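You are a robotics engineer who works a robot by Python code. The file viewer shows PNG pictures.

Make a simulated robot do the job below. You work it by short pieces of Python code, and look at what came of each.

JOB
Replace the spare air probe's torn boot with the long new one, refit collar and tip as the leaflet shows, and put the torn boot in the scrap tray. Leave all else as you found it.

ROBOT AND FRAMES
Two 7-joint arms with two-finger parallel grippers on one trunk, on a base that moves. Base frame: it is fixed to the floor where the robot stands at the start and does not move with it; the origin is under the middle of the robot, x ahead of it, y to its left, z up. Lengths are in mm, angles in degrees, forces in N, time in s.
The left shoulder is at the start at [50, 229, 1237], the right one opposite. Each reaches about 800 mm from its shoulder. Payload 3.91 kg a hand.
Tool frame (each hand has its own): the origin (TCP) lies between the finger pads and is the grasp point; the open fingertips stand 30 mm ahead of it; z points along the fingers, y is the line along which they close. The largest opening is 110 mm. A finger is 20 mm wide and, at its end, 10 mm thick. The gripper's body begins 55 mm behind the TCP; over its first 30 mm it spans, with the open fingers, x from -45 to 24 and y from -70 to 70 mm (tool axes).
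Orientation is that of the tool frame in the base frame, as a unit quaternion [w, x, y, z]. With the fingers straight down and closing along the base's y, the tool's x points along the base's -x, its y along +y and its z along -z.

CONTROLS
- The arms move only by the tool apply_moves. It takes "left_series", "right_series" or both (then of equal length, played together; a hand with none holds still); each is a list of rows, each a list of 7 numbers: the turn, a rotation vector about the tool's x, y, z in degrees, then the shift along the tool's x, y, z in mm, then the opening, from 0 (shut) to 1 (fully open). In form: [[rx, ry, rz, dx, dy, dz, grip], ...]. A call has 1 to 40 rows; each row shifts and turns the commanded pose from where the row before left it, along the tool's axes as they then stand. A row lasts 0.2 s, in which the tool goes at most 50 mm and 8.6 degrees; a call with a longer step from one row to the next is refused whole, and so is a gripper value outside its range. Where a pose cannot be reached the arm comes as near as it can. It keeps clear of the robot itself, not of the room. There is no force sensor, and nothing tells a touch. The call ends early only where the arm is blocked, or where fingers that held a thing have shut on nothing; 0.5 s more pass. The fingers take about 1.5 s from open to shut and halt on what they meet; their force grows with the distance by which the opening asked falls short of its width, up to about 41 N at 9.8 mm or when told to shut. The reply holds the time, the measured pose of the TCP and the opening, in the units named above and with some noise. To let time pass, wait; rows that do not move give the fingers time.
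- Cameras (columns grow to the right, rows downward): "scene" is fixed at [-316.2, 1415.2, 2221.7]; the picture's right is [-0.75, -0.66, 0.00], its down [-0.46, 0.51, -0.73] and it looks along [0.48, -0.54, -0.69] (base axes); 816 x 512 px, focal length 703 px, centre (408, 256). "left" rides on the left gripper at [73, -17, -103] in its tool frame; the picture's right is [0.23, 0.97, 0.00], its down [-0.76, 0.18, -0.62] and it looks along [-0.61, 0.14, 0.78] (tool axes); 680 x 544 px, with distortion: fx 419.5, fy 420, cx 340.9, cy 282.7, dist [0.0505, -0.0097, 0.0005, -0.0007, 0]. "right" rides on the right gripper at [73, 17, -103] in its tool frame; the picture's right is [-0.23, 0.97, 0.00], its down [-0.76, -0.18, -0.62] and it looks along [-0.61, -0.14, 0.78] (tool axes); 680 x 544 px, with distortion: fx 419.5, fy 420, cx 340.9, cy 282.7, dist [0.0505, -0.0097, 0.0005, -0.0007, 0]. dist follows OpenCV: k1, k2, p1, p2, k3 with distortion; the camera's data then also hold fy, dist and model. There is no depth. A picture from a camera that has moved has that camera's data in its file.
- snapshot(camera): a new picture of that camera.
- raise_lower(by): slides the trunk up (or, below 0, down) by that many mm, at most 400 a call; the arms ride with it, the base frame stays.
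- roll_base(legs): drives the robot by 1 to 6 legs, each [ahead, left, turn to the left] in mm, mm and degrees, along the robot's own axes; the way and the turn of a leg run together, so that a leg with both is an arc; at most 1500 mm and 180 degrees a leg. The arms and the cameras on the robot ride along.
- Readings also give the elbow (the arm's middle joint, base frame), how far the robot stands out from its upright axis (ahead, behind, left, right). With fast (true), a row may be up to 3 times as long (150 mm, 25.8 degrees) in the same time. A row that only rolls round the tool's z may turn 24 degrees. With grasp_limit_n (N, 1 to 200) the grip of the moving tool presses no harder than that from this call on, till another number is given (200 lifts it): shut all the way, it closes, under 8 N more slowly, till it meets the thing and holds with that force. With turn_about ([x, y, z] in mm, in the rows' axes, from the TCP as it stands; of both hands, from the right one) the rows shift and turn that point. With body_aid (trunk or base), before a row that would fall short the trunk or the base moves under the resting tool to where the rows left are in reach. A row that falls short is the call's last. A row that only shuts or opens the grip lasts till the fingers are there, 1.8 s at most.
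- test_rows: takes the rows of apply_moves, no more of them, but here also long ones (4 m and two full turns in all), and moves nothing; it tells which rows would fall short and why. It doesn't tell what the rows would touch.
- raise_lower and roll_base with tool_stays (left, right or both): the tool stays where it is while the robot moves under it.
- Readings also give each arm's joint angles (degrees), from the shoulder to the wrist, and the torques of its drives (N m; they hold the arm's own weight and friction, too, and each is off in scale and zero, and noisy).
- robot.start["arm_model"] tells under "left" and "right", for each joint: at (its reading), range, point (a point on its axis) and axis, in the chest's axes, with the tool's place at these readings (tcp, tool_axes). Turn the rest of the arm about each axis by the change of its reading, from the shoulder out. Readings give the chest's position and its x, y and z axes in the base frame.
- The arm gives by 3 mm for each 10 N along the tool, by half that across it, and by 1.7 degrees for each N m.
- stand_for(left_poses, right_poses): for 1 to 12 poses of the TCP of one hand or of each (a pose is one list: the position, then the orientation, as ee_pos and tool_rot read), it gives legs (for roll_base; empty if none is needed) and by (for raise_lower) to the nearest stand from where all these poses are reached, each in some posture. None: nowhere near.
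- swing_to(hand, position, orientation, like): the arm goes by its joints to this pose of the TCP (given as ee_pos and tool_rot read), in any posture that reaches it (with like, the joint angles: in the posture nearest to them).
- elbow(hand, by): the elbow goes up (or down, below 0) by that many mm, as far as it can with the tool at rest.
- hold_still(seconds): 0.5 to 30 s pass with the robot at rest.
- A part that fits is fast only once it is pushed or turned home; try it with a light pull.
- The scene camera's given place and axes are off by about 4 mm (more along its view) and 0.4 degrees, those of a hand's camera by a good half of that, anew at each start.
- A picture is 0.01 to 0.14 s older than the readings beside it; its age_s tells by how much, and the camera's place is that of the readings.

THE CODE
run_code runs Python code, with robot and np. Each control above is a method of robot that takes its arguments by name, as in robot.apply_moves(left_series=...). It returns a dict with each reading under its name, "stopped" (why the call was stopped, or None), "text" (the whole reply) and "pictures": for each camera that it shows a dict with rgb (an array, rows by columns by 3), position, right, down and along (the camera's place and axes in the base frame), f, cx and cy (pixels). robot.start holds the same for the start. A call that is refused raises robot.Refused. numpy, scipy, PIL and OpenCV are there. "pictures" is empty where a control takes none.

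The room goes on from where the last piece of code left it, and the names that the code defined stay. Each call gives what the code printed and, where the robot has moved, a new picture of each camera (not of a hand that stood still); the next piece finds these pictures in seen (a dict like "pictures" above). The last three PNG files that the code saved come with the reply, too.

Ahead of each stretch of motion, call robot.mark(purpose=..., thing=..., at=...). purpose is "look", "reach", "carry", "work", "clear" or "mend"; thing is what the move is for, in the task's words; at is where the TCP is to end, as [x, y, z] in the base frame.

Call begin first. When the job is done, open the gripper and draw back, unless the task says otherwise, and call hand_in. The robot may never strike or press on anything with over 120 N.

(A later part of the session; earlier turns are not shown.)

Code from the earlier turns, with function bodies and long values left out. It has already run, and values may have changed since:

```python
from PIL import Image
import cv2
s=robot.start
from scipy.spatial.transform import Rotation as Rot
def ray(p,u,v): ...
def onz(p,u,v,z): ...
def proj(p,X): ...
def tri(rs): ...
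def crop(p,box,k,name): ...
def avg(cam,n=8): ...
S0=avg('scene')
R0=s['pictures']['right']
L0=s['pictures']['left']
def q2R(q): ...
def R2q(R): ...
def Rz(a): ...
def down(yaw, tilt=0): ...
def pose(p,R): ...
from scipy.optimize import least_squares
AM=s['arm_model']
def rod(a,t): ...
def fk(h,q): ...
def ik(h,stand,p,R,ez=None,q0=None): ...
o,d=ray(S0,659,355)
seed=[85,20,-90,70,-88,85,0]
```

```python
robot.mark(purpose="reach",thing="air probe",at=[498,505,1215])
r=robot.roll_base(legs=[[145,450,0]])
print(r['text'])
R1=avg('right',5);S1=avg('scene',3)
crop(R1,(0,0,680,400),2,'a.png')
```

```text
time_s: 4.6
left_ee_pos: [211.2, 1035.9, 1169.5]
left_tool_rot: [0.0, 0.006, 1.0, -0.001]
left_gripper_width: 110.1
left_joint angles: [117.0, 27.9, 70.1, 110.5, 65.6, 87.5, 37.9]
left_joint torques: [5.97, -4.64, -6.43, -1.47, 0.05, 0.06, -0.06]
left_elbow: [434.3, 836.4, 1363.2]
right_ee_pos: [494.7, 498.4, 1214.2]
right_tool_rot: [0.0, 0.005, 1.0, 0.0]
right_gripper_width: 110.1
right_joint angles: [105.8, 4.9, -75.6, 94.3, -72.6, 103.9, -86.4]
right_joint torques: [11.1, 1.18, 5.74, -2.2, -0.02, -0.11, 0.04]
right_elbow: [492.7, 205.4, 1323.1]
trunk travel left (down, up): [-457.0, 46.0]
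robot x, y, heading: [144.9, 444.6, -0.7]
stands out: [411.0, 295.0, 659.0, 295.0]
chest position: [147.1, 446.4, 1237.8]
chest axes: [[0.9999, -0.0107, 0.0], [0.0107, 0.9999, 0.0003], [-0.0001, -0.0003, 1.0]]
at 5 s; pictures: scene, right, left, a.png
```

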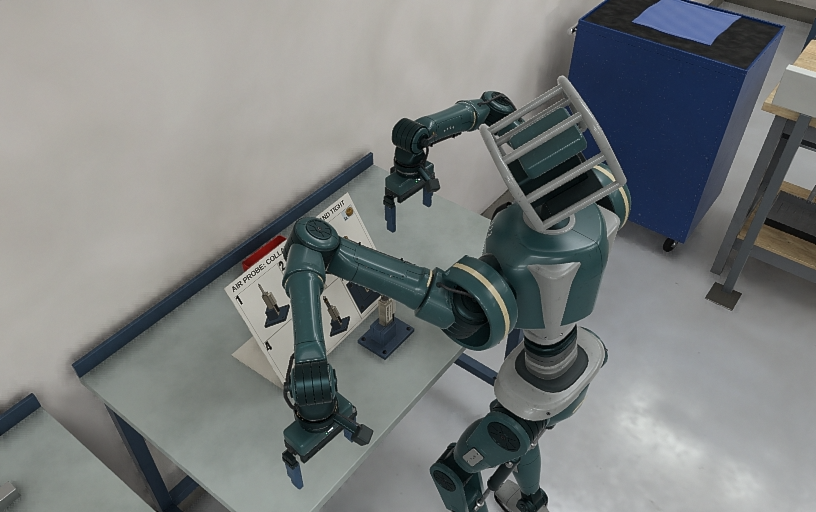

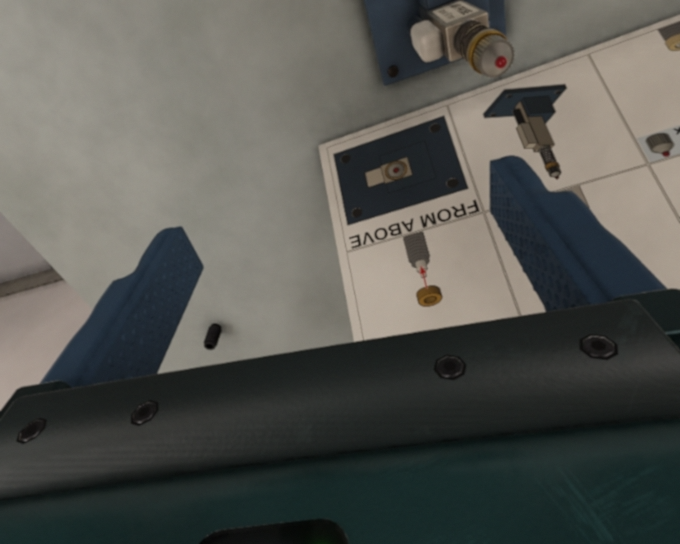

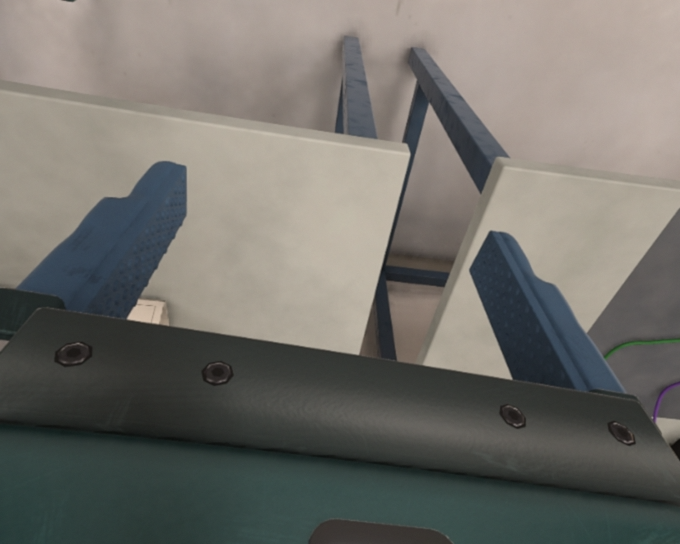

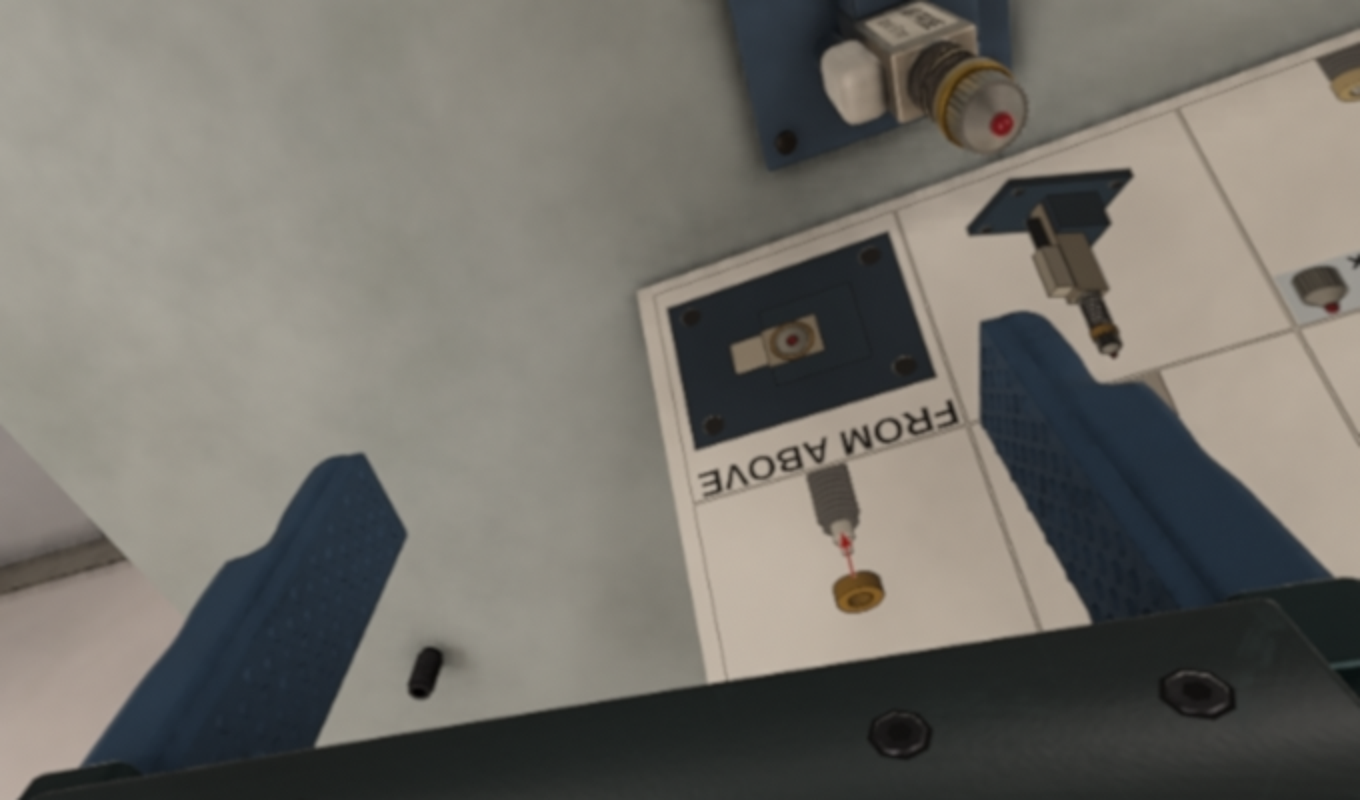

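```python
L1=seen['left']
print('ball',tri([ray(R1,500.5,61.7),ray(S0,383.8,276.3)]))
print('leaf corner',tri([ray(R1,318.5,145),ray(S0,395.7,288.3)]))
print('boot top',tri([ray(R1,210,343.5),ray(S0,388.9,200.7)]))
print('table corner L',tri([ray(L1,410,152),ray(L0,679,324)]))
for z in (840,850): print(z,onz(L1,410,152,z),onz(L1,0,90,z),onz(R0,321,64,z))
crop(R1,(400,0,540,100),9,'a.png')
crop(R1,(185,305,245,365),12,'b.png')
crop(S1,(400,300,620,512),5,'c.png')
rs=[robot.snapshot(camera='left') for i in range(12)]
print(np.std([x['left_ee_pos'] for x in rs],0),np.std([x['left_tool_rot'] for x in rs],0)*1000,rs[0]['left_tool_rot'],rs[0]['time_s'],rs[-1]['time_s'])
print(np.std([x['pictures']['left']['position'] for x in rs],0))
```

```text
ball (array([ 492.74,  588.58, 1059.6 ]), [0.45, 0.45])
leaf corner (array([585.98, 449.76, 847.27]), [0.2, 0.2])
boot top (array([827.66, 213.9 , 877.94]), [0.51, 0.51])
table corner L (array([ 287.4 , 1128.07,  836.55]), [1.59, 1.59])
840 [ 287.8  1126.82  840.  ] [318.3 730.9 840. ] [362.56  29.02 840.  ]
850 [ 284.35 1124.33  850.  ] [314.14 737.57 850.  ] [360.7   29.88 850.  ]
Traceback (most recent call last):
  File "code10", line 12, in <module>
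    print(np.std([x['left_ee_pos'] for x in rs],0),np.std([x['left_tool_rot'] for x in rs],0)*1000,rs[0]['left_tool_rot'],rs[0]['time_s'],rs[-1]['time_s'])
                  ~^^^^^^^^^^^^^^^
KeyError: 'left_ee_pos'
at 5 s; pictures: a.png, b.png, c.png
```

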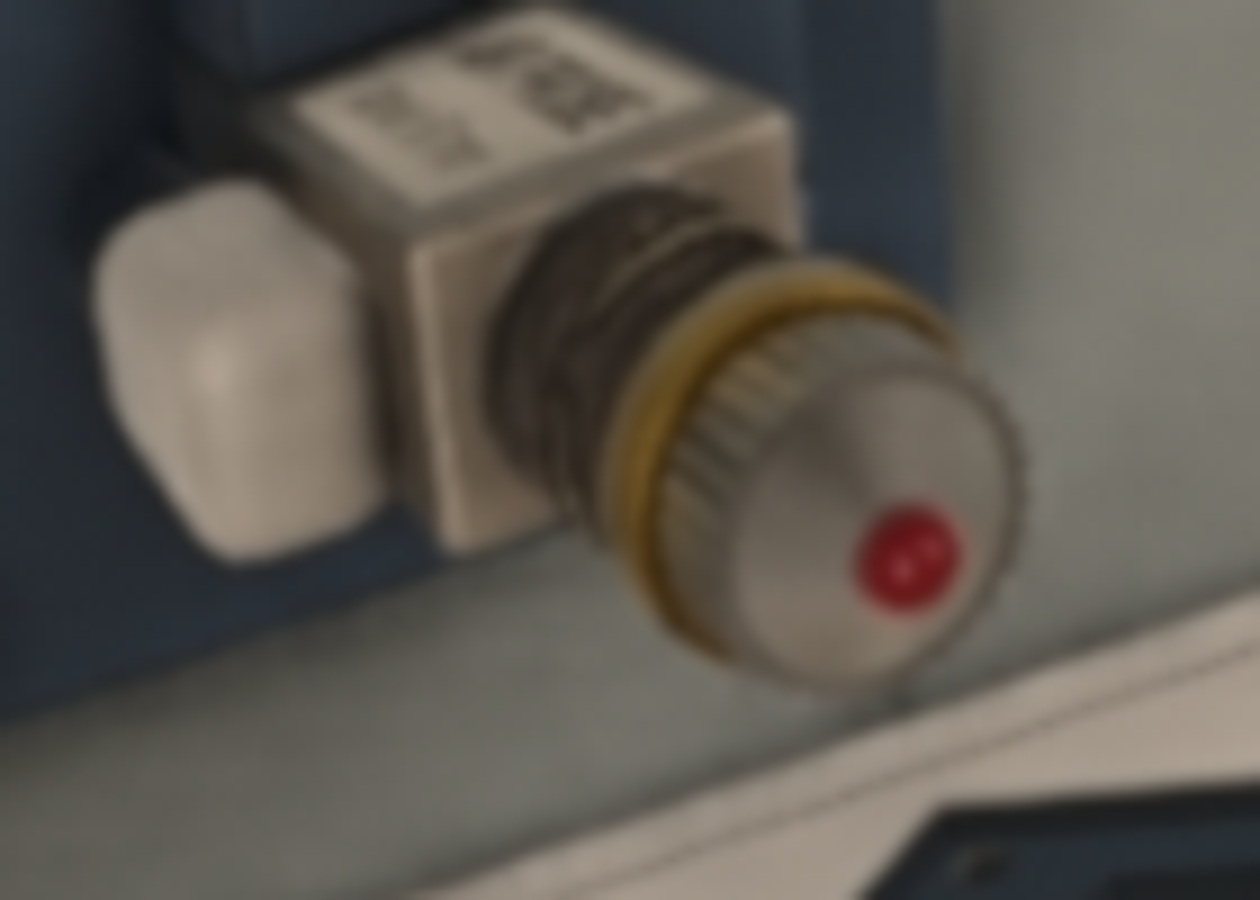

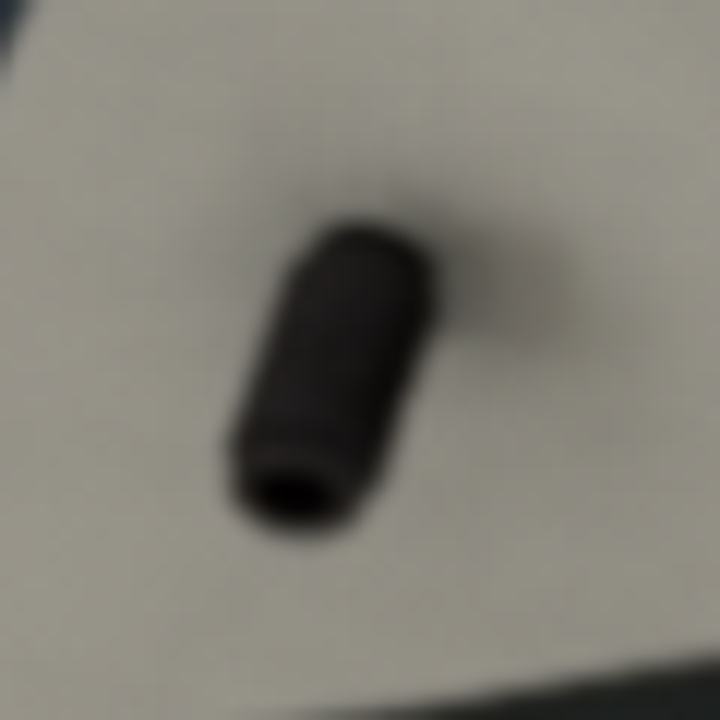

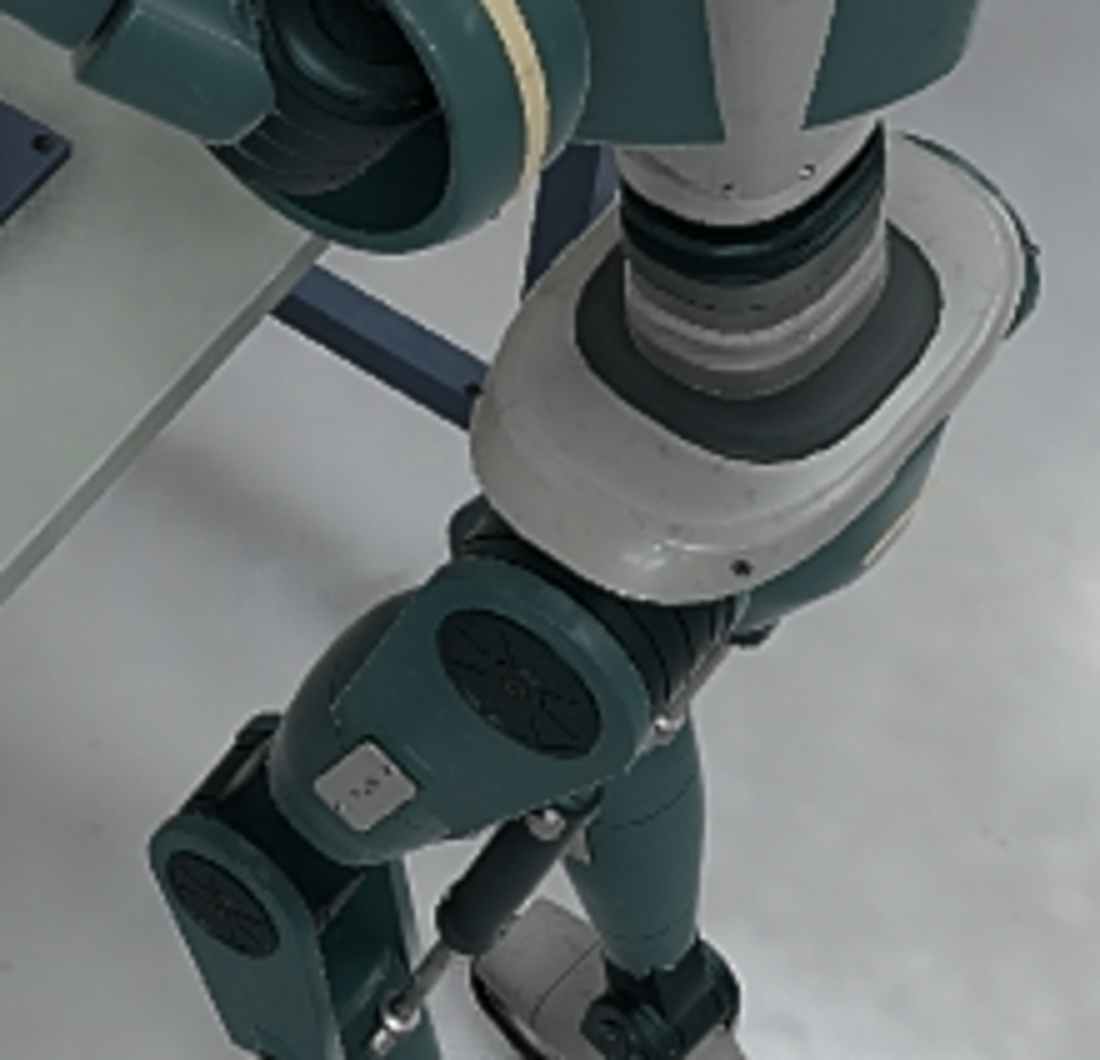

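```python
print(rs[0].keys(),rs[0]['text'])
print(np.std([x['pictures']['left']['position'] for x in rs],0),np.std([x['pictures']['left']['along'] for x in rs],0)*1000)
print([list(x['pictures']['left']['position']) for x in rs[:3]],[list(x['pictures']['left']['along']) for x in rs[:3]])
o,d=ray(S1,503,437);print('hip',tri([(o-[147,446,0],d),ray(S0,659,355)]))
o,d=ray(S1,444.5,480.5);print('knee',tri([(o-[147,446,0],d),ray(S0,580,408.6)]))
for h in ('left','right'):
    p=s['pictures'][h];R=q2R(s[h+'_tool_rot'])
    print(h,R.T@(p['position']-np.array(s[h+'_ee_pos'])),(R.T@np.array([p['right'],p['down'],p['along']]).T*100).T)
```

```text
dict_keys(['stopped', 'text', 'taken', 'pictures']) taken
[0. 0. 0.] [0. 0. 0.]
[[np.float64(138.6), np.float64(1019.2), np.float64(1272.4)], [np.float64(138.6), np.float64(1019.2), np.float64(1272.4)], [np.float64(138.6), np.float64(1019.2), np.float64(1272.4)]] [[np.float64(0.6083), np.float64(0.1352), np.float64(-0.7821)], [np.float64(0.6083), np.float64(0.1352), np.float64(-0.7821)], [np.float64(0.6083), np.float64(0.1352), np.float64(-0.7821)]]
hip (array([-53.16, 187.45, 850.03]), [2.19, 2.19])
knee (array([100.1 , 184.3 , 468.11]), [2.65, 2.65])
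left [  72.89  -17.51 -102.61] [[ 22.75  97.38  -0.28]
 [-76.31  17.65 -62.16]
 [-60.49  14.37  78.32]]
right [  73.7   15.4 -102.1] [[-22.76  97.37  -0.09]
 [-76.17 -17.85 -62.28]
 [-60.67 -14.11  78.23]]
at 5 s; pictures: none, as the robot has not moved
```

```python
last=r
LOG=[]
def stand_now(r):
    c=r['chest position'];A=np.array(r['chest axes']);return (c[0],c[1],np.degrees(np.arctan2(A[0][1],A[0][0])),c[2])
def simswing(h,r,q1):
    st=stand_now(r);C=Rz(st[2]);c=np.array([st[0],st[1],st[3]]);q0=np.array(r[h+'_joint angles'])
    for t in np.linspace(0,1,9):
        p,R,pts=fk(h,q0+(q1-q0)*t);print('  ',(C@p+c).round(0),(C@R)[:,2],'elbow',(C@pts[3]+c).round(0))
PB=np.array([492.7,588.6])
Rw=down(148,35)
pw=np.array([612,472,1130.])
q,e,pts=ik('right',stand_now(last),pw,Rw,1310,[100,30,-80,60,-70,80,90]);print(q,e)
simswing('right',last,q)
print(ik('right',(172,470,40,1237),pw,Rw,1310,q)[:2])
CT={'right':(np.array([73,17,-103.]),np.array([[-.2276,.9737,0],[-.7617,-.1785,-.6228],[-.6067,-.1411,.7823]])),'left':(np.array([73,-17,-103.]),np.array([[.2276,.9737,0],[-.7617,.1785,-.6228],[-.6067,.1411,.7823]]))}
def vcam(h,p,R):
    c=dict(s['pictures'][h]);t,A=CT[h];c.update(position=p+R@t,right=R@A[0],down=R@A[1],along=R@A[2]);return c
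print(proj(vcam('right',pw,Rw),[[*PB,990],[*PB,1060],[*PB,1090]]))
```

```text
[ 104.57    6.3  -107.58   59.83  -34.83   89.87   79.69] 2.1755324856691486e-13
   [ 496.  497. 1215.] [-0.  0. -1.] elbow [ 492.  206. 1327.]
   [ 505.  496. 1201.] [-0.11 -0.01 -0.99] elbow [ 493.  206. 1325.]
   [ 515.  494. 1187.] [-0.2  -0.   -0.98] elbow [ 493.  205. 1323.]
   [ 527.  493. 1175.] [-0.29  0.02 -0.96] elbow [ 494.  204. 1321.]
   [ 540.  491. 1164.] [-0.37  0.05 -0.93] elbow [ 494.  203. 1319.]
   [ 555.  488. 1154.] [-0.42  0.1  -0.9 ] elbow [ 495.  202. 1316.]
   [ 572.  484. 1145.] [-0.46  0.16 -0.87] elbow [ 495.  201. 1314.]
   [ 591.  479. 1137.] [-0.48  0.23 -0.84] elbow [ 496.  200. 1312.]
   [ 612.  472. 1130.] [-0.49  0.3  -0.82] elbow [ 496.  199. 1310.]
(array([ 147.6 ,   76.74, -145.  ,  115.11,  -44.63,   79.4 ,   99.99]), 0.0017176383000423654)
[[311.87 169.07]
 [322.55 252.62]
 [327.53 291.77]]
at 5 s; pictures: none, as the robot has not moved
```

```python
def show(r,hs=('left','right')):
    global last
    last=r
    if r['stopped']: print('STOPPED',r['stopped'])
    for h in hs:
        R=q2R(r[h+'_tool_rot']);print(h,r[h+'_ee_pos'],'yaw',round(np.degrees(np.arctan2(-R[1,0],-R[0,0])),1),'z',(R[:,2]*1000).round(0),'w',r[h+'_gripper_width'],'q',r[h+'_joint angles'],'tq',r[h+'_joint torques'],'el',r[h+'_elbow'])
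    print('t',r['time_s'],'base',r['robot x, y, heading'],r['chest position'])
robot.mark(purpose="reach",thing="collar",at=list(pw))
r=robot.swing_to(hand='right',position=list(pw),orientation=R2q(Rw),like=[float(x) for x in q]);show(r)
R2=avg('right',4)
robot.mark(purpose="reach",thing="tip",at=[493,589,1070])
r=robot.roll_base(legs=[[29,14,40]],tool_stays='right');show(r)
R3=avg('right',6)
crop(R3,(250,110,390,290),7,'a.png')
```

```text
left [211.4, 1036.4, 1169.2] yaw -0.7 z [   -0.    -2. -1000.] w 110.1 q [117.0, 27.9, 70.1, 110.5, 65.6, 87.5, 37.9] tq [5.84, -4.39, -6.4, -1.69, 0.0, 0.08, -0.04] el [432.5, 835.6, 1362.8]
right [612.9, 472.8, 1129.6] yaw 148.0 z [-488.  304. -818.] w 110.1 q [105.0, 6.3, -108.4, 59.9, -34.0, 89.7, 79.4] tq [14.98, 0.96, 4.73, -2.62, 0.42, -0.03, 0.07] el [495.4, 198.6, 1310.6]
t 8.4 base [145.0, 444.9, -0.7] [147.3, 446.9, 1237.7]
STOPPED stopped in leg 1: the robot was blocked (the scanner: something stands in the base's way); the commanded pose is now the measured one
left [-71.9, 1005.3, 1168.2] yaw 29.2 z [    0.     0. -1000.] w 110.1 q [117.0, 27.9, 70.0, 110.5, 65.6, 87.5, 37.9] tq [5.95, -4.35, -6.41, -1.7, 0.02, 0.07, -0.04] el [223.4, 942.6, 1365.7]
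right [611.8, 474.3, 1131.3] yaw 148.5 z [-488.  300. -820.] w 110.1 q [118.5, 58.2, -117.8, 103.5, -41.5, 78.3, 96.0] tq [9.88, -3.26, 5.8, -2.23, 0.49, -0.09, 0.04] el [584.2, 144.6, 1315.1]
t 16.1 base [167.4, 462.8, 29.3] [165.4, 462.7, 1236.7]
at 16 s; pictures: scene, right, left, a.png
```

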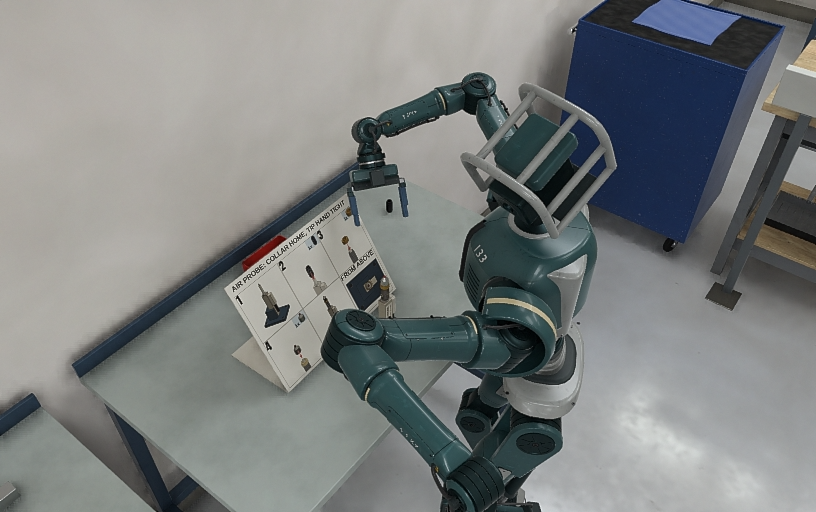

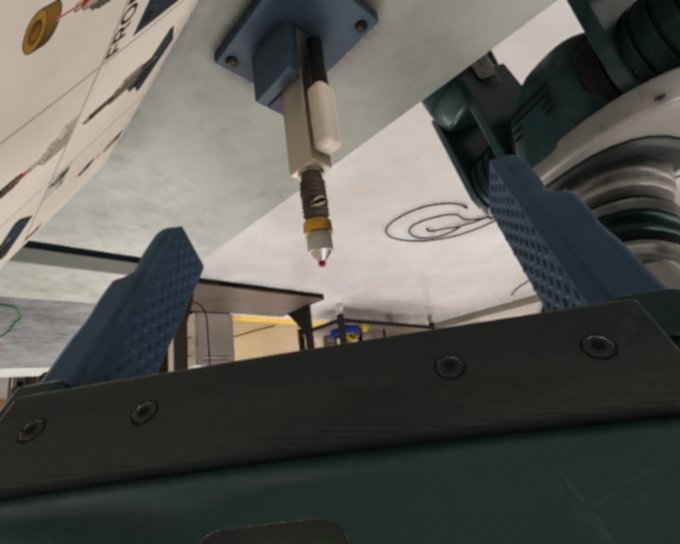

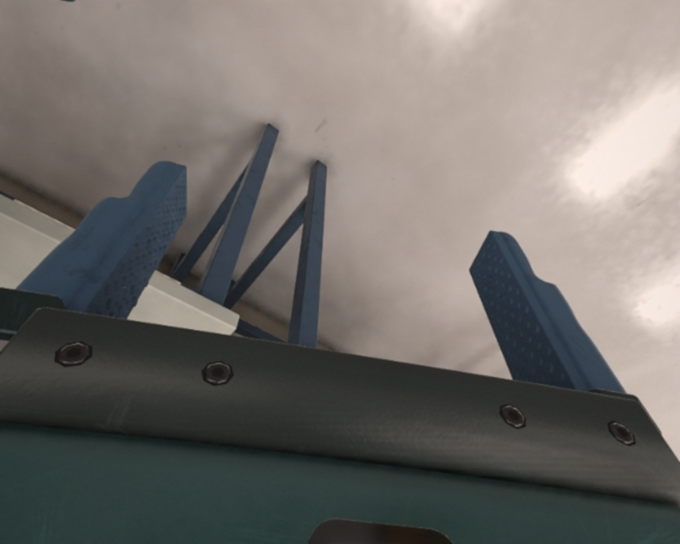

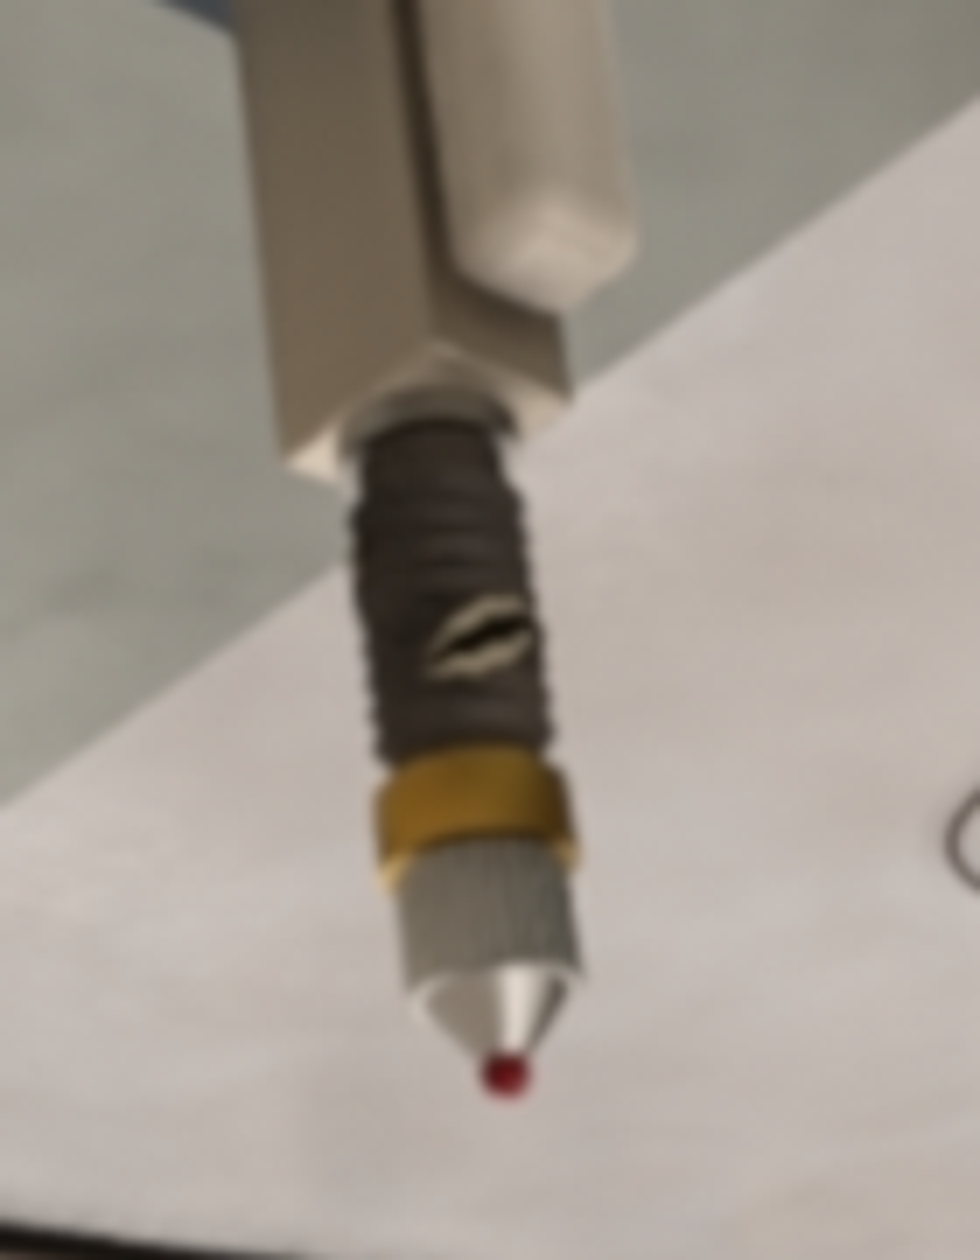

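```python
def ball(p,guess=None,rad=25):
    a=np.asarray(p['rgb'],float);u,v=guess
    u0,v0=int(max(0,u-rad)),int(max(0,v-rad));b=a[v0:int(v+rad),u0:int(u+rad)]
    red=(b[...,0]-np.maximum(b[...,1],b[...,2]))/(b[...,0]+10)
    m=(red>0.33)&(b[...,2]>0.6*b[...,1])
    n,lab,st,cen=cv2.connectedComponentsWithStats(m.astype(np.uint8));i=1+np.argmax(st[1:,4])
    hull=cv2.convexHull(np.argwhere(lab==i)[:,::-1].astype(np.int32));M=cv2.moments(hull)
    return np.array([M['m10']/M['m00']+u0,M['m01']/M['m00']+v0])
b1=ball(R1,(500,62));b2=ball(R2,(322,262));b3=ball(R3,(322,263));print(b1,b2,b3)
for p,b in ((R2,b2),(R3,b3)): print(tri([ray(R1,*b1),ray(p,*b)]))
BALL=tri([ray(R1,*b1),ray(R3,*b3)])[0]
def overlay(p,box,k,circles,name=None,flip=True,pts=()):
    im=np.array(Image.fromarray(np.clip(p['rgb'],0,255).astype(np.uint8)).crop(box).resize(((box[2]-box[0])*k,(box[3]-box[1])*k),Image.BICUBIC))
    for (x,y,z,r_) in circles:
        P=proj(p,[[x+r_*np.cos(a),y+r_*np.sin(a),z] for a in np.linspace(0,2*np.pi,48)])
        for Q in (P+0.5-box[:2])*k: cv2.circle(im,(int(Q[0]),int(Q[1])),1,(0,255,0),-1)
    for X in pts:
        Q=(proj(p,X)+0.5-box[:2])*k;cv2.drawMarker(im,(int(Q[0]),int(Q[1])),(255,255,0),cv2.MARKER_CROSS,10,1)
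    if flip: im=im[::-1,::-1]
    if name: Image.fromarray(np.ascontiguousarray(im)).save(name)
    return im
x,y,z=BALL
prof=[(-9.5,9),(-23.5,9),(-23.5,10.5),(-33.5,10.5),(-73.5,8)]
overlay(R3,(270,150,370,280),9,[(x,y,z+a,b) for a,b in prof],'a.png')
overlay(R1,(440,5,530,90),10,[(x,y,z+a,b) for a,b in prof],'b.png')
for p,rr in ((R3,r),):
    h='right';R=q2R(rr[h+'_tool_rot']);print(R.T@(p['position']-np.array(rr[h+'_ee_pos'])),p['position'],seen['right']['position'])
```

```text
[500.45  61.7 ] [321.56 263.88] [321.63 263.  ]
(array([ 491.82,  588.35, 1066.65]), [2.3, 2.3])
(array([ 491.86,  588.55, 1067.72]), [2.86, 2.86])
[  72.59   15.99 -101.9 ] [ 703.9  399.  1173.2] [ 703.9  399.  1173.2]
at 16 s; pictures: a.png, b.png
```

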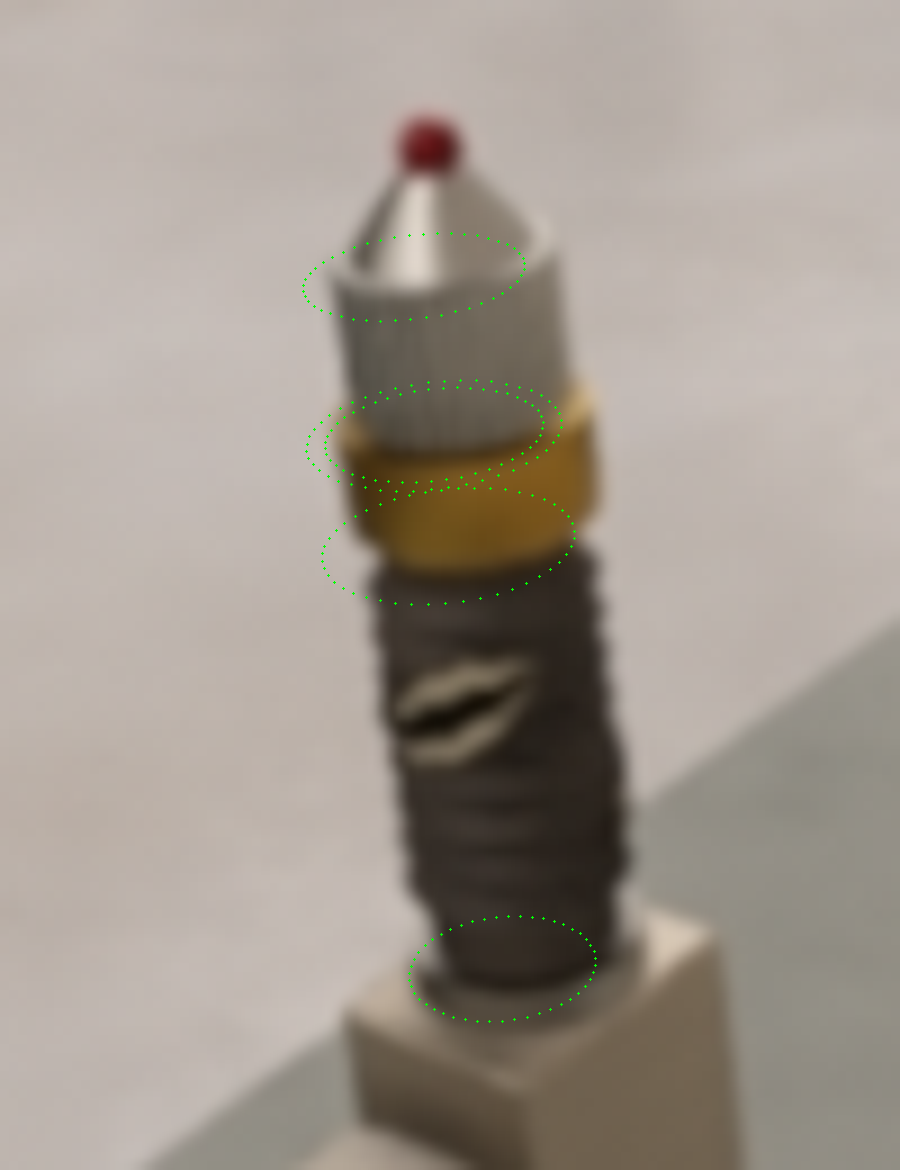

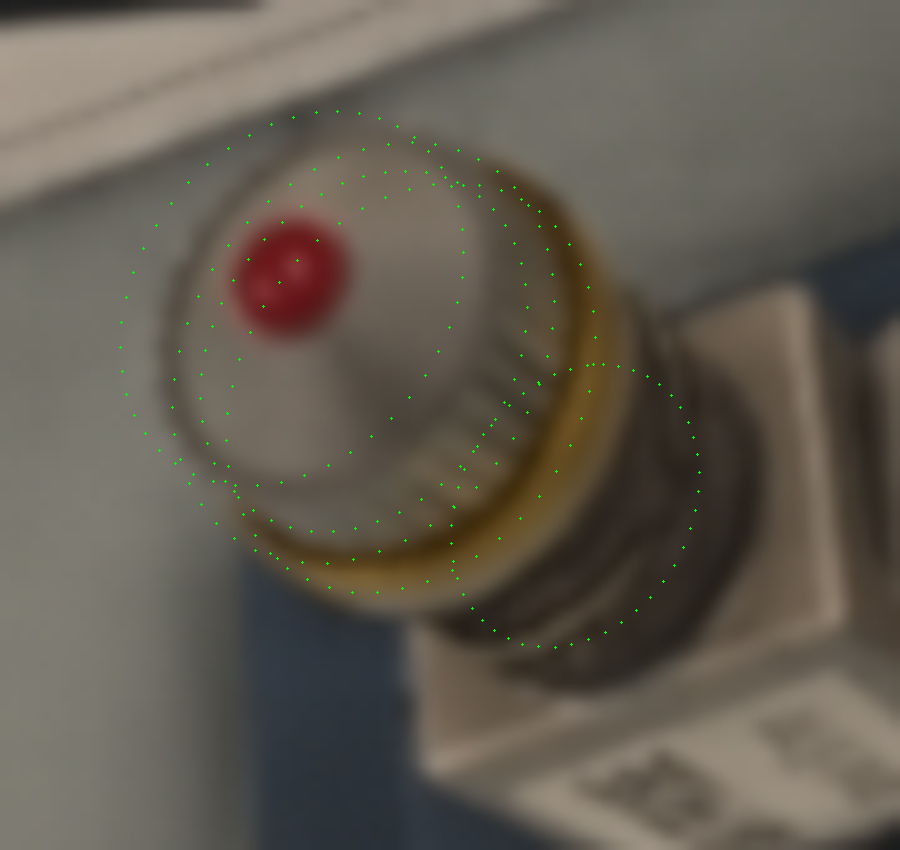

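```python
st=stand_now(last);print(st)
for p_,yaw in (((492,588,1075),-30),((492,588,1130),150),((400,700,1160),170)):
    q,e,pts=min([ik('left',st,p_,down(yaw),1290,[100,10,-90,100,-80,88,j]) for j in (0,-120)],key=lambda x:x[1]);print(p_,yaw,q,e,pts[3])
simswing('left',last,q)
q2=q.copy();q2[4]+=180;q2[5]*=-1;q2[6]=(q2[6]+360)%360-180
print(q2);simswing('left',last,q2)
def row_between(p0,R0,p1,R1,g):
    return [float(v) for v in np.r_[Rot.from_matrix(R0.T@R1).as_rotvec(degrees=True),R0.T@(np.array(p1)-p0),g]]
pL=np.array(last['left_ee_pos']);RL=q2R(last['left_tool_rot'])
t=robot.test_rows(left_series=[row_between(pL,RL,(330,900,1160),down(-10),1),row_between(np.array((330,900,1160.)),down(-10),(492,588,1140),down(-30),1)]);print(t['text'])
```

```text
(165.4, 462.7, np.float64(29.21543276337499), 1236.7)
(492, 588, 1075) -30 [ 100.18    7.46  -94.45  103.81  -80.9    84.61 -143.69] 1.999969844088381e-13 [ 353.78  853.91 1290.  ]
(492, 588, 1130) 150 [ 99.51   7.37 -84.   101.93 -79.24  95.02  36.31] 1.8423967252549096e-13 [ 354.02  853.54 1290.  ]
(400, 700, 1160) 170 [100.55  34.21 -77.29 123.64 -72.15 100.36  52.82] 2.0440082793902307e-13 [ 248.73  952.92 1290.  ]
   [ -72. 1005. 1169.] [-0.  0. -1.] elbow [ 222.  942. 1363.]
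   [-113.  917. 1260.] [-0.24 -0.2  -0.95] elbow [ 223.  943. 1360.]
   [ -97.  822. 1348.] [-0.36 -0.4  -0.84] elbow [ 225.  944. 1355.]
   [ -29.  735. 1412.] [-0.34 -0.57 -0.75] elbow [ 229.  945. 1349.]
   [  75.  668. 1435.] [-0.22 -0.66 -0.72] elbow [ 234.  945. 1341.]
   [ 190.  631. 1412.] [-0.09 -0.63 -0.77] elbow [ 239.  947. 1331.]
   [ 292.  627. 1348.] [ 0.01 -0.5  -0.86] elbow [ 244.  948. 1319.]
   [ 365.  652. 1258.] [ 0.04 -0.28 -0.96] elbow [ 247.  950. 1305.]
   [ 400.  700. 1160.] [-0. -0. -1.] elbow [ 249.  953. 1290.]
[ 100.55   34.21  -77.29  123.64  107.85 -100.36 -127.18]
   [ -72. 1005. 1169.] [-0.  0. -1.] elbow [ 222.  942. 1363.]
   [-188.  986. 1297.] [-0.64  0.17 -0.75] elbow [ 223.  943. 1360.]
   [-217.  911. 1480.] [-0.99  0.07 -0.15] elbow [ 225.  944. 1355.]
   [-126.  796. 1644.] [-0.85 -0.24  0.47] elbow [ 229.  945. 1349.]
   [  59.  679. 1713.] [-0.31 -0.6   0.74] elbow [ 234.  945. 1341.]
   [ 266.  598. 1652.] [ 0.31 -0.81  0.5 ] elbow [ 239.  947. 1331.]
   [ 413.  579. 1490.] [ 0.65 -0.75 -0.12] elbow [ 244.  948. 1319.]
   [ 453.  621. 1300.] [ 0.51 -0.44 -0.74] elbow [ 247.  950. 1305.]
   [ 400.  700. 1160.] [ 0. -0. -1.] elbow [ 249.  953. 1290.]
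left hand would fall short: row 1, 2 (row 1: the arm would meet the robot's body; short by 63.0 mm and 5.0 degrees; another posture of the arm reaches the last pose; with body_aid the robot looks for a place from which the rows are in reach)
at 16 s; pictures: scene
```

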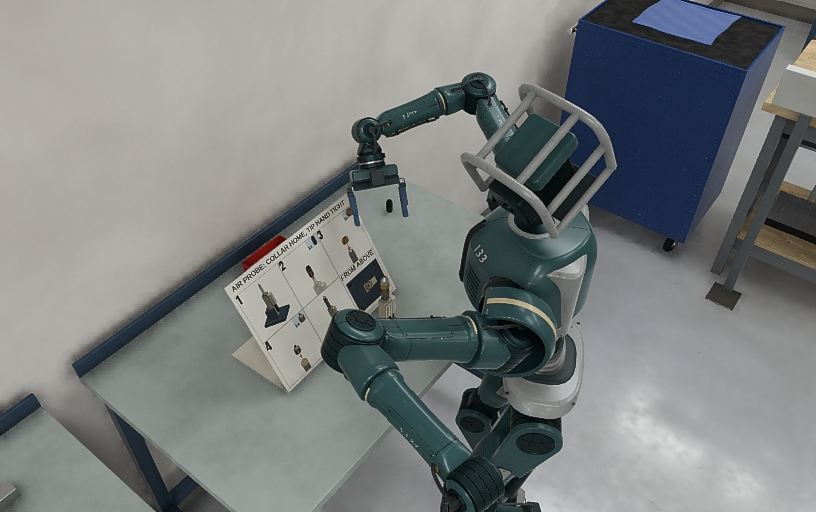

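```python
pA=np.array([492,588.5,1160]);RA=down(120)
q,e,pts=ik('left',st,pA,RA,1310,[100,10,-90,100,-80,88,0]);print(q,e)
robot.mark(purpose="reach",thing="tip",at=[492,588.5,1076])
try:
    r=robot.swing_to(hand='left',position=list(pA),orientation=R2q(RA),like=[float(x) for x in q]);show(r)
except robot.Refused as ex: print('refused',ex)
```

```text
[103.17   7.24 -82.3  100.14 -75.39  96.69   5.43] 2.91737935260149e-13
left [492.1, 589.2, 1160.1] yaw 119.9 z [   -3.    -1. -1000.] w 110.1 q [102.7, 7.1, -82.0, 100.0, -75.7, 97.1, 5.4] tq [13.07, 0.93, 5.27, -0.39, -0.04, 0.16, -0.04] el [348.4, 850.4, 1307.7]
right [611.7, 474.5, 1131.4] yaw 148.6 z [-489.  298. -820.] w 110.1 q [118.4, 58.3, -117.6, 103.5, -41.6, 78.4, 96.1] tq [10.19, -2.93, 5.91, -2.2, 0.49, -0.12, 0.05] el [586.7, 144.6, 1312.5]
t 21.9 base [167.4, 462.8, 29.3] [165.3, 462.8, 1236.5]
at 22 s; pictures: scene, left
```

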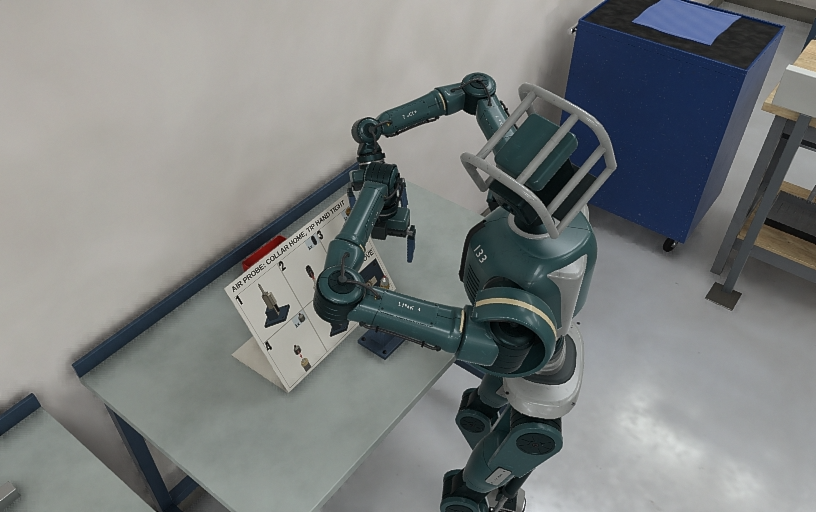

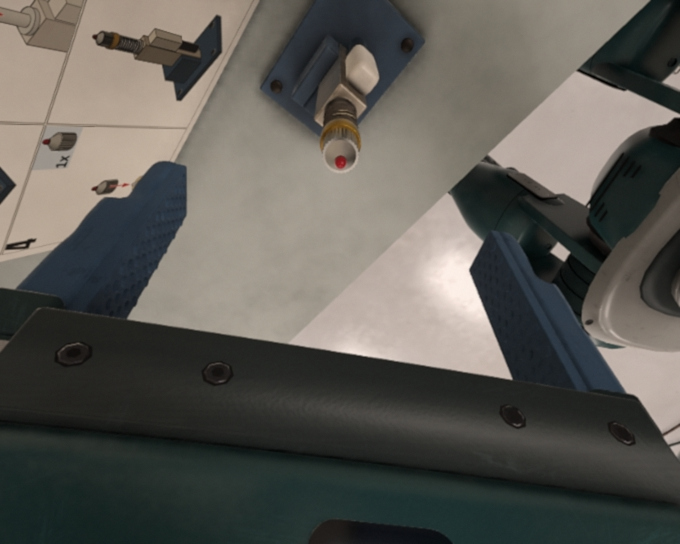

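```python
LA=avg('left',5);rLA=r
CMD={'left':(pA.copy(),RA.copy()),'right':(np.array(r['right_ee_pos']),q2R(r['right_tool_rot']))}
GR={'left':1.0,'right':1.0}
def rows_for(h,way):
    p,R=CMD[h];rows=[]
    for p1,R1,g in way:
        rows.append(row_between(p,R,p1,R1,min(1,max(0,g))));p,R=np.array(p1,float),R1
    return rows
def play(left=None,right=None,quiet=False,**kw):
    ways={h:w for h,w in (('left',left),('right',right)) if w}
    n=max(len(w) for w in ways.values())
    ways={h:w+[w[-1]]*(n-len(w)) for h,w in ways.items()}
    for i in range(0,n,40):
        r=robot.apply_moves(**{h+'_series':rows_for(h,w[i:i+40]) for h,w in ways.items()},**kw)
        for h,w in ways.items():
            p,R,g=w[i:i+40][-1];CMD[h]=(np.array(p,float),R);GR[h]=g
        if r['stopped']:
            print(r['text'])
            for h in ways: CMD[h]=(np.array(r[h+'_ee_pos']),q2R(r[h+'_tool_rot']))
            break
    show(r,() if quiet else tuple(ways))
    for h in ways:
        print('  err',h,np.array(r[h+'_ee_pos'])-CMD[h][0],Rot.from_matrix(q2R(r[h+'_tool_rot'])@CMD[h][1].T).as_rotvec(degrees=True),'w',r[h+'_gripper_width'],'tq7',r[h+'_joint torques'][6])
    return r
def ease(n,a=0.25):
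    t=np.linspace(0,1,2001);v=np.minimum(1,np.minimum(t,1-t)/a+0.15);c=np.cumsum(v);c=(c-c[0])/(c[-1]-c[0])
    return np.interp(np.arange(1,n+1)/n,t,c)
def seg(p0,y0,g0,p1,y1,g1,n=None,t0=0,t1=0,v=35,w=8.2):
    p0=np.array(p0,float);p1=np.array(p1,float)
    if n is None: n=int(np.ceil(max(np.linalg.norm(p1-p0)/v,np.hypot(y1-y0,t1-t0)/w,1)*1.23))
    return [(p0+(p1-p0)*u,down(y0+(y1-y0)*u,t0+(t1-t0)*u),g0+(g1-g0)*u) for u in ease(n)]
bA=ball(LA,(341,162));print(bA,[onz(LA,*bA,z) for z in (1062,1067)])
pB=np.array([492,588.5,1110])
r=play(left=seg(pA,120,1,pB,-40,36/110))
LB=avg('left',5);rLB=r;R4=avg('right',5)
bB=ball(LB,proj(LB,BALL));print(bB,[onz(LB,*bB,z) for z in (1062,1067)],tri([ray(LA,*bA),ray(LB,*bB)]))
overlay(R4,(260,190,400,340),7,[],'a.png')
```

```text
[340.36 161.78] [array([ 485.35,  593.54, 1062.  ]), array([ 486.78,  592.02, 1067.  ])]
left [492.5, 587.9, 1111.7] yaw -39.6 z [   -1.    -4. -1000.] w 36.7 q [91.2, 6.6, -79.4, 102.6, -86.4, 100.0, -152.6] tq [12.48, 0.86, 5.69, 0.58, 0.07, 0.18, -0.05] el [359.9, 852.9, 1248.4]
t 27.1 base [167.4, 462.8, 29.3] [165.4, 462.6, 1236.5]
  err left [ 0.5 -0.6  1.7] [-0.22  0.08  0.38] w 36.7 tq7 -0.05
[343.48 195.22] [array([ 494.32,  588.13, 1062.  ]), array([ 492.05,  589.25, 1067.  ])] (array([ 488.86,  590.39, 1073.48]), [0.4, 0.4])
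at 27 s; pictures: scene, left, a.png
```

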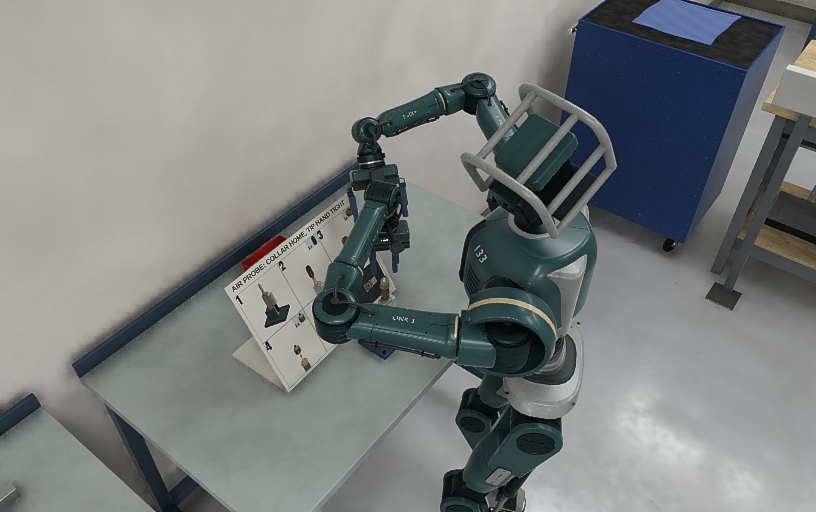

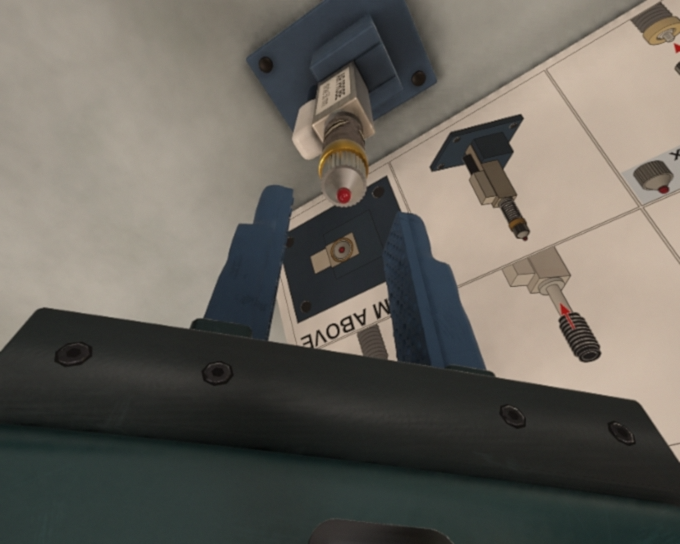

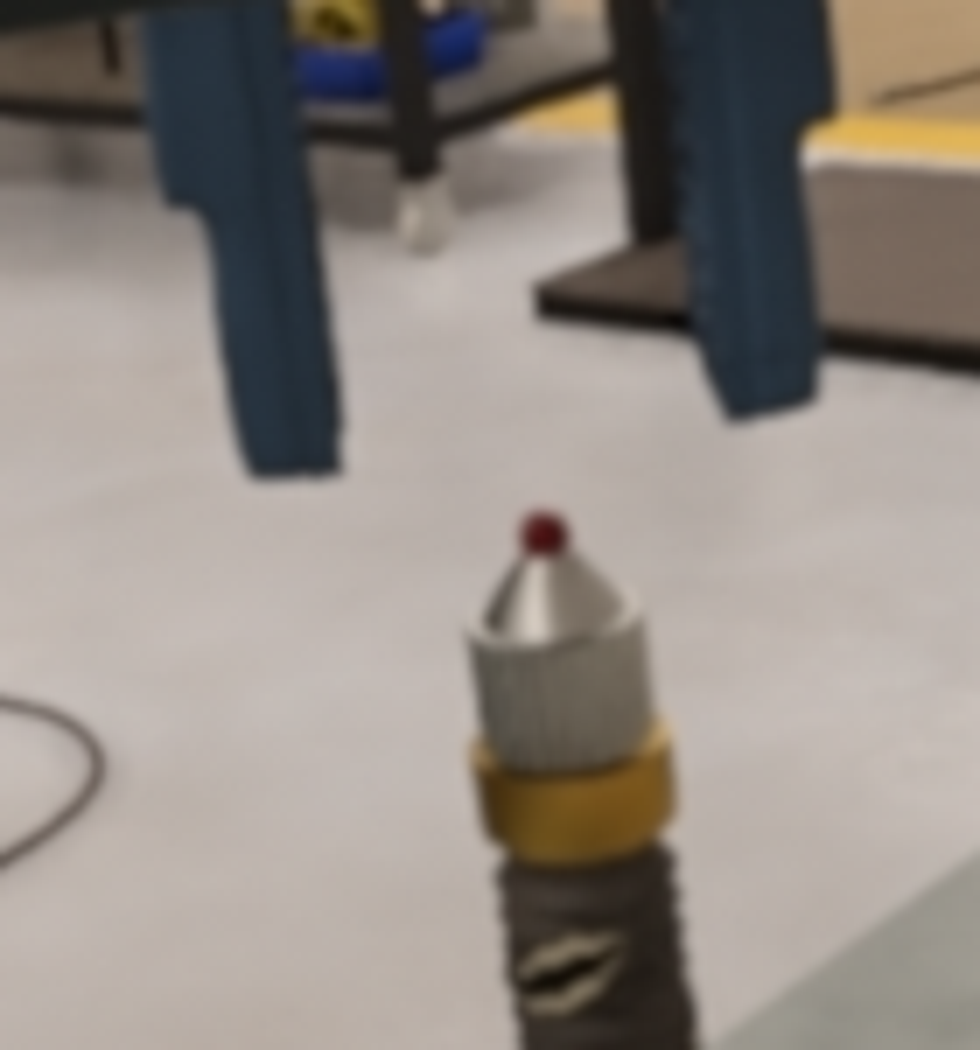

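```python
def sheet(items,name,rad=12,k=10,cols=6):
    tiles=[]
    for lab,p,(u,v) in items:
        M=np.float32([[k,0,(rad-u)*k],[0,k,(rad-v)*k]])
        t=cv2.warpAffine(np.asarray(p['rgb'],np.float32),M,(2*rad*k,2*rad*k),flags=cv2.INTER_CUBIC)
        t=np.ascontiguousarray(np.clip((t-t.min())/(t.max()-t.min()+1e-6),0,1)**0.8*255).astype(np.uint8)
        cv2.drawMarker(t,(rad*k,rad*k),(0,255,0),cv2.MARKER_CROSS,16,1);cv2.putText(t,lab,(2,14),0,0.5,(255,255,0),1);tiles.append(t)
    while len(tiles)%cols: tiles.append(np.zeros_like(tiles[0]))
    Image.fromarray(np.vstack([np.hstack(tiles[i:i+cols]) for i in range(0,len(tiles),cols)])).save(name)
V=dict(R1=R1,R2=R2,R4=R4,LA=LA,LB=LB)
obs=[('R4','B2',(232,62)),('R4','B4',(361,26)),('LA','B2',(277,87)),('LA','B4',(407,46)),('LB','B2',(418,78)),('LB','B4',(266,64)),
('R1','fa',(396,170)),('LB','fa',(343,249)),('R1','g1',(447.5,105)),('LB','g1',(389,163)),('R1','g2',(589.5,54)),('LB','g2',(546,70)),
('R1','g3',(648,164)),('LB','g3',(641,207)),('LA','g3',(46,123)),('LA','g2',(187,128)),('R1','as',(557,177)),('LB','as',(526,239)),('LA','as',(95,36))]
sheet([(a+b,V[a],c) for a,b,c in obs],'a.png')
scr={'left':[(73,353),(217,372),(513,416),(622,433)],'right':[(31,430),(145,412),(450,366),(599,346)]}
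sheet([('L',LB,c) for c in scr['left']]+[('R',R4,c) for c in scr['right']]+[('Lf',LA,(186,166)),('Lf',LA,(491,231)),('Lf',LB,(293,189)),('Lf',LB,(397,212)),('Rf',R4,(181,227)),('Rf',R4,(490,161))],'b.png',rad=24,k=7,cols=4)
```

```text
at 27 s; pictures: a.png, b.png
```

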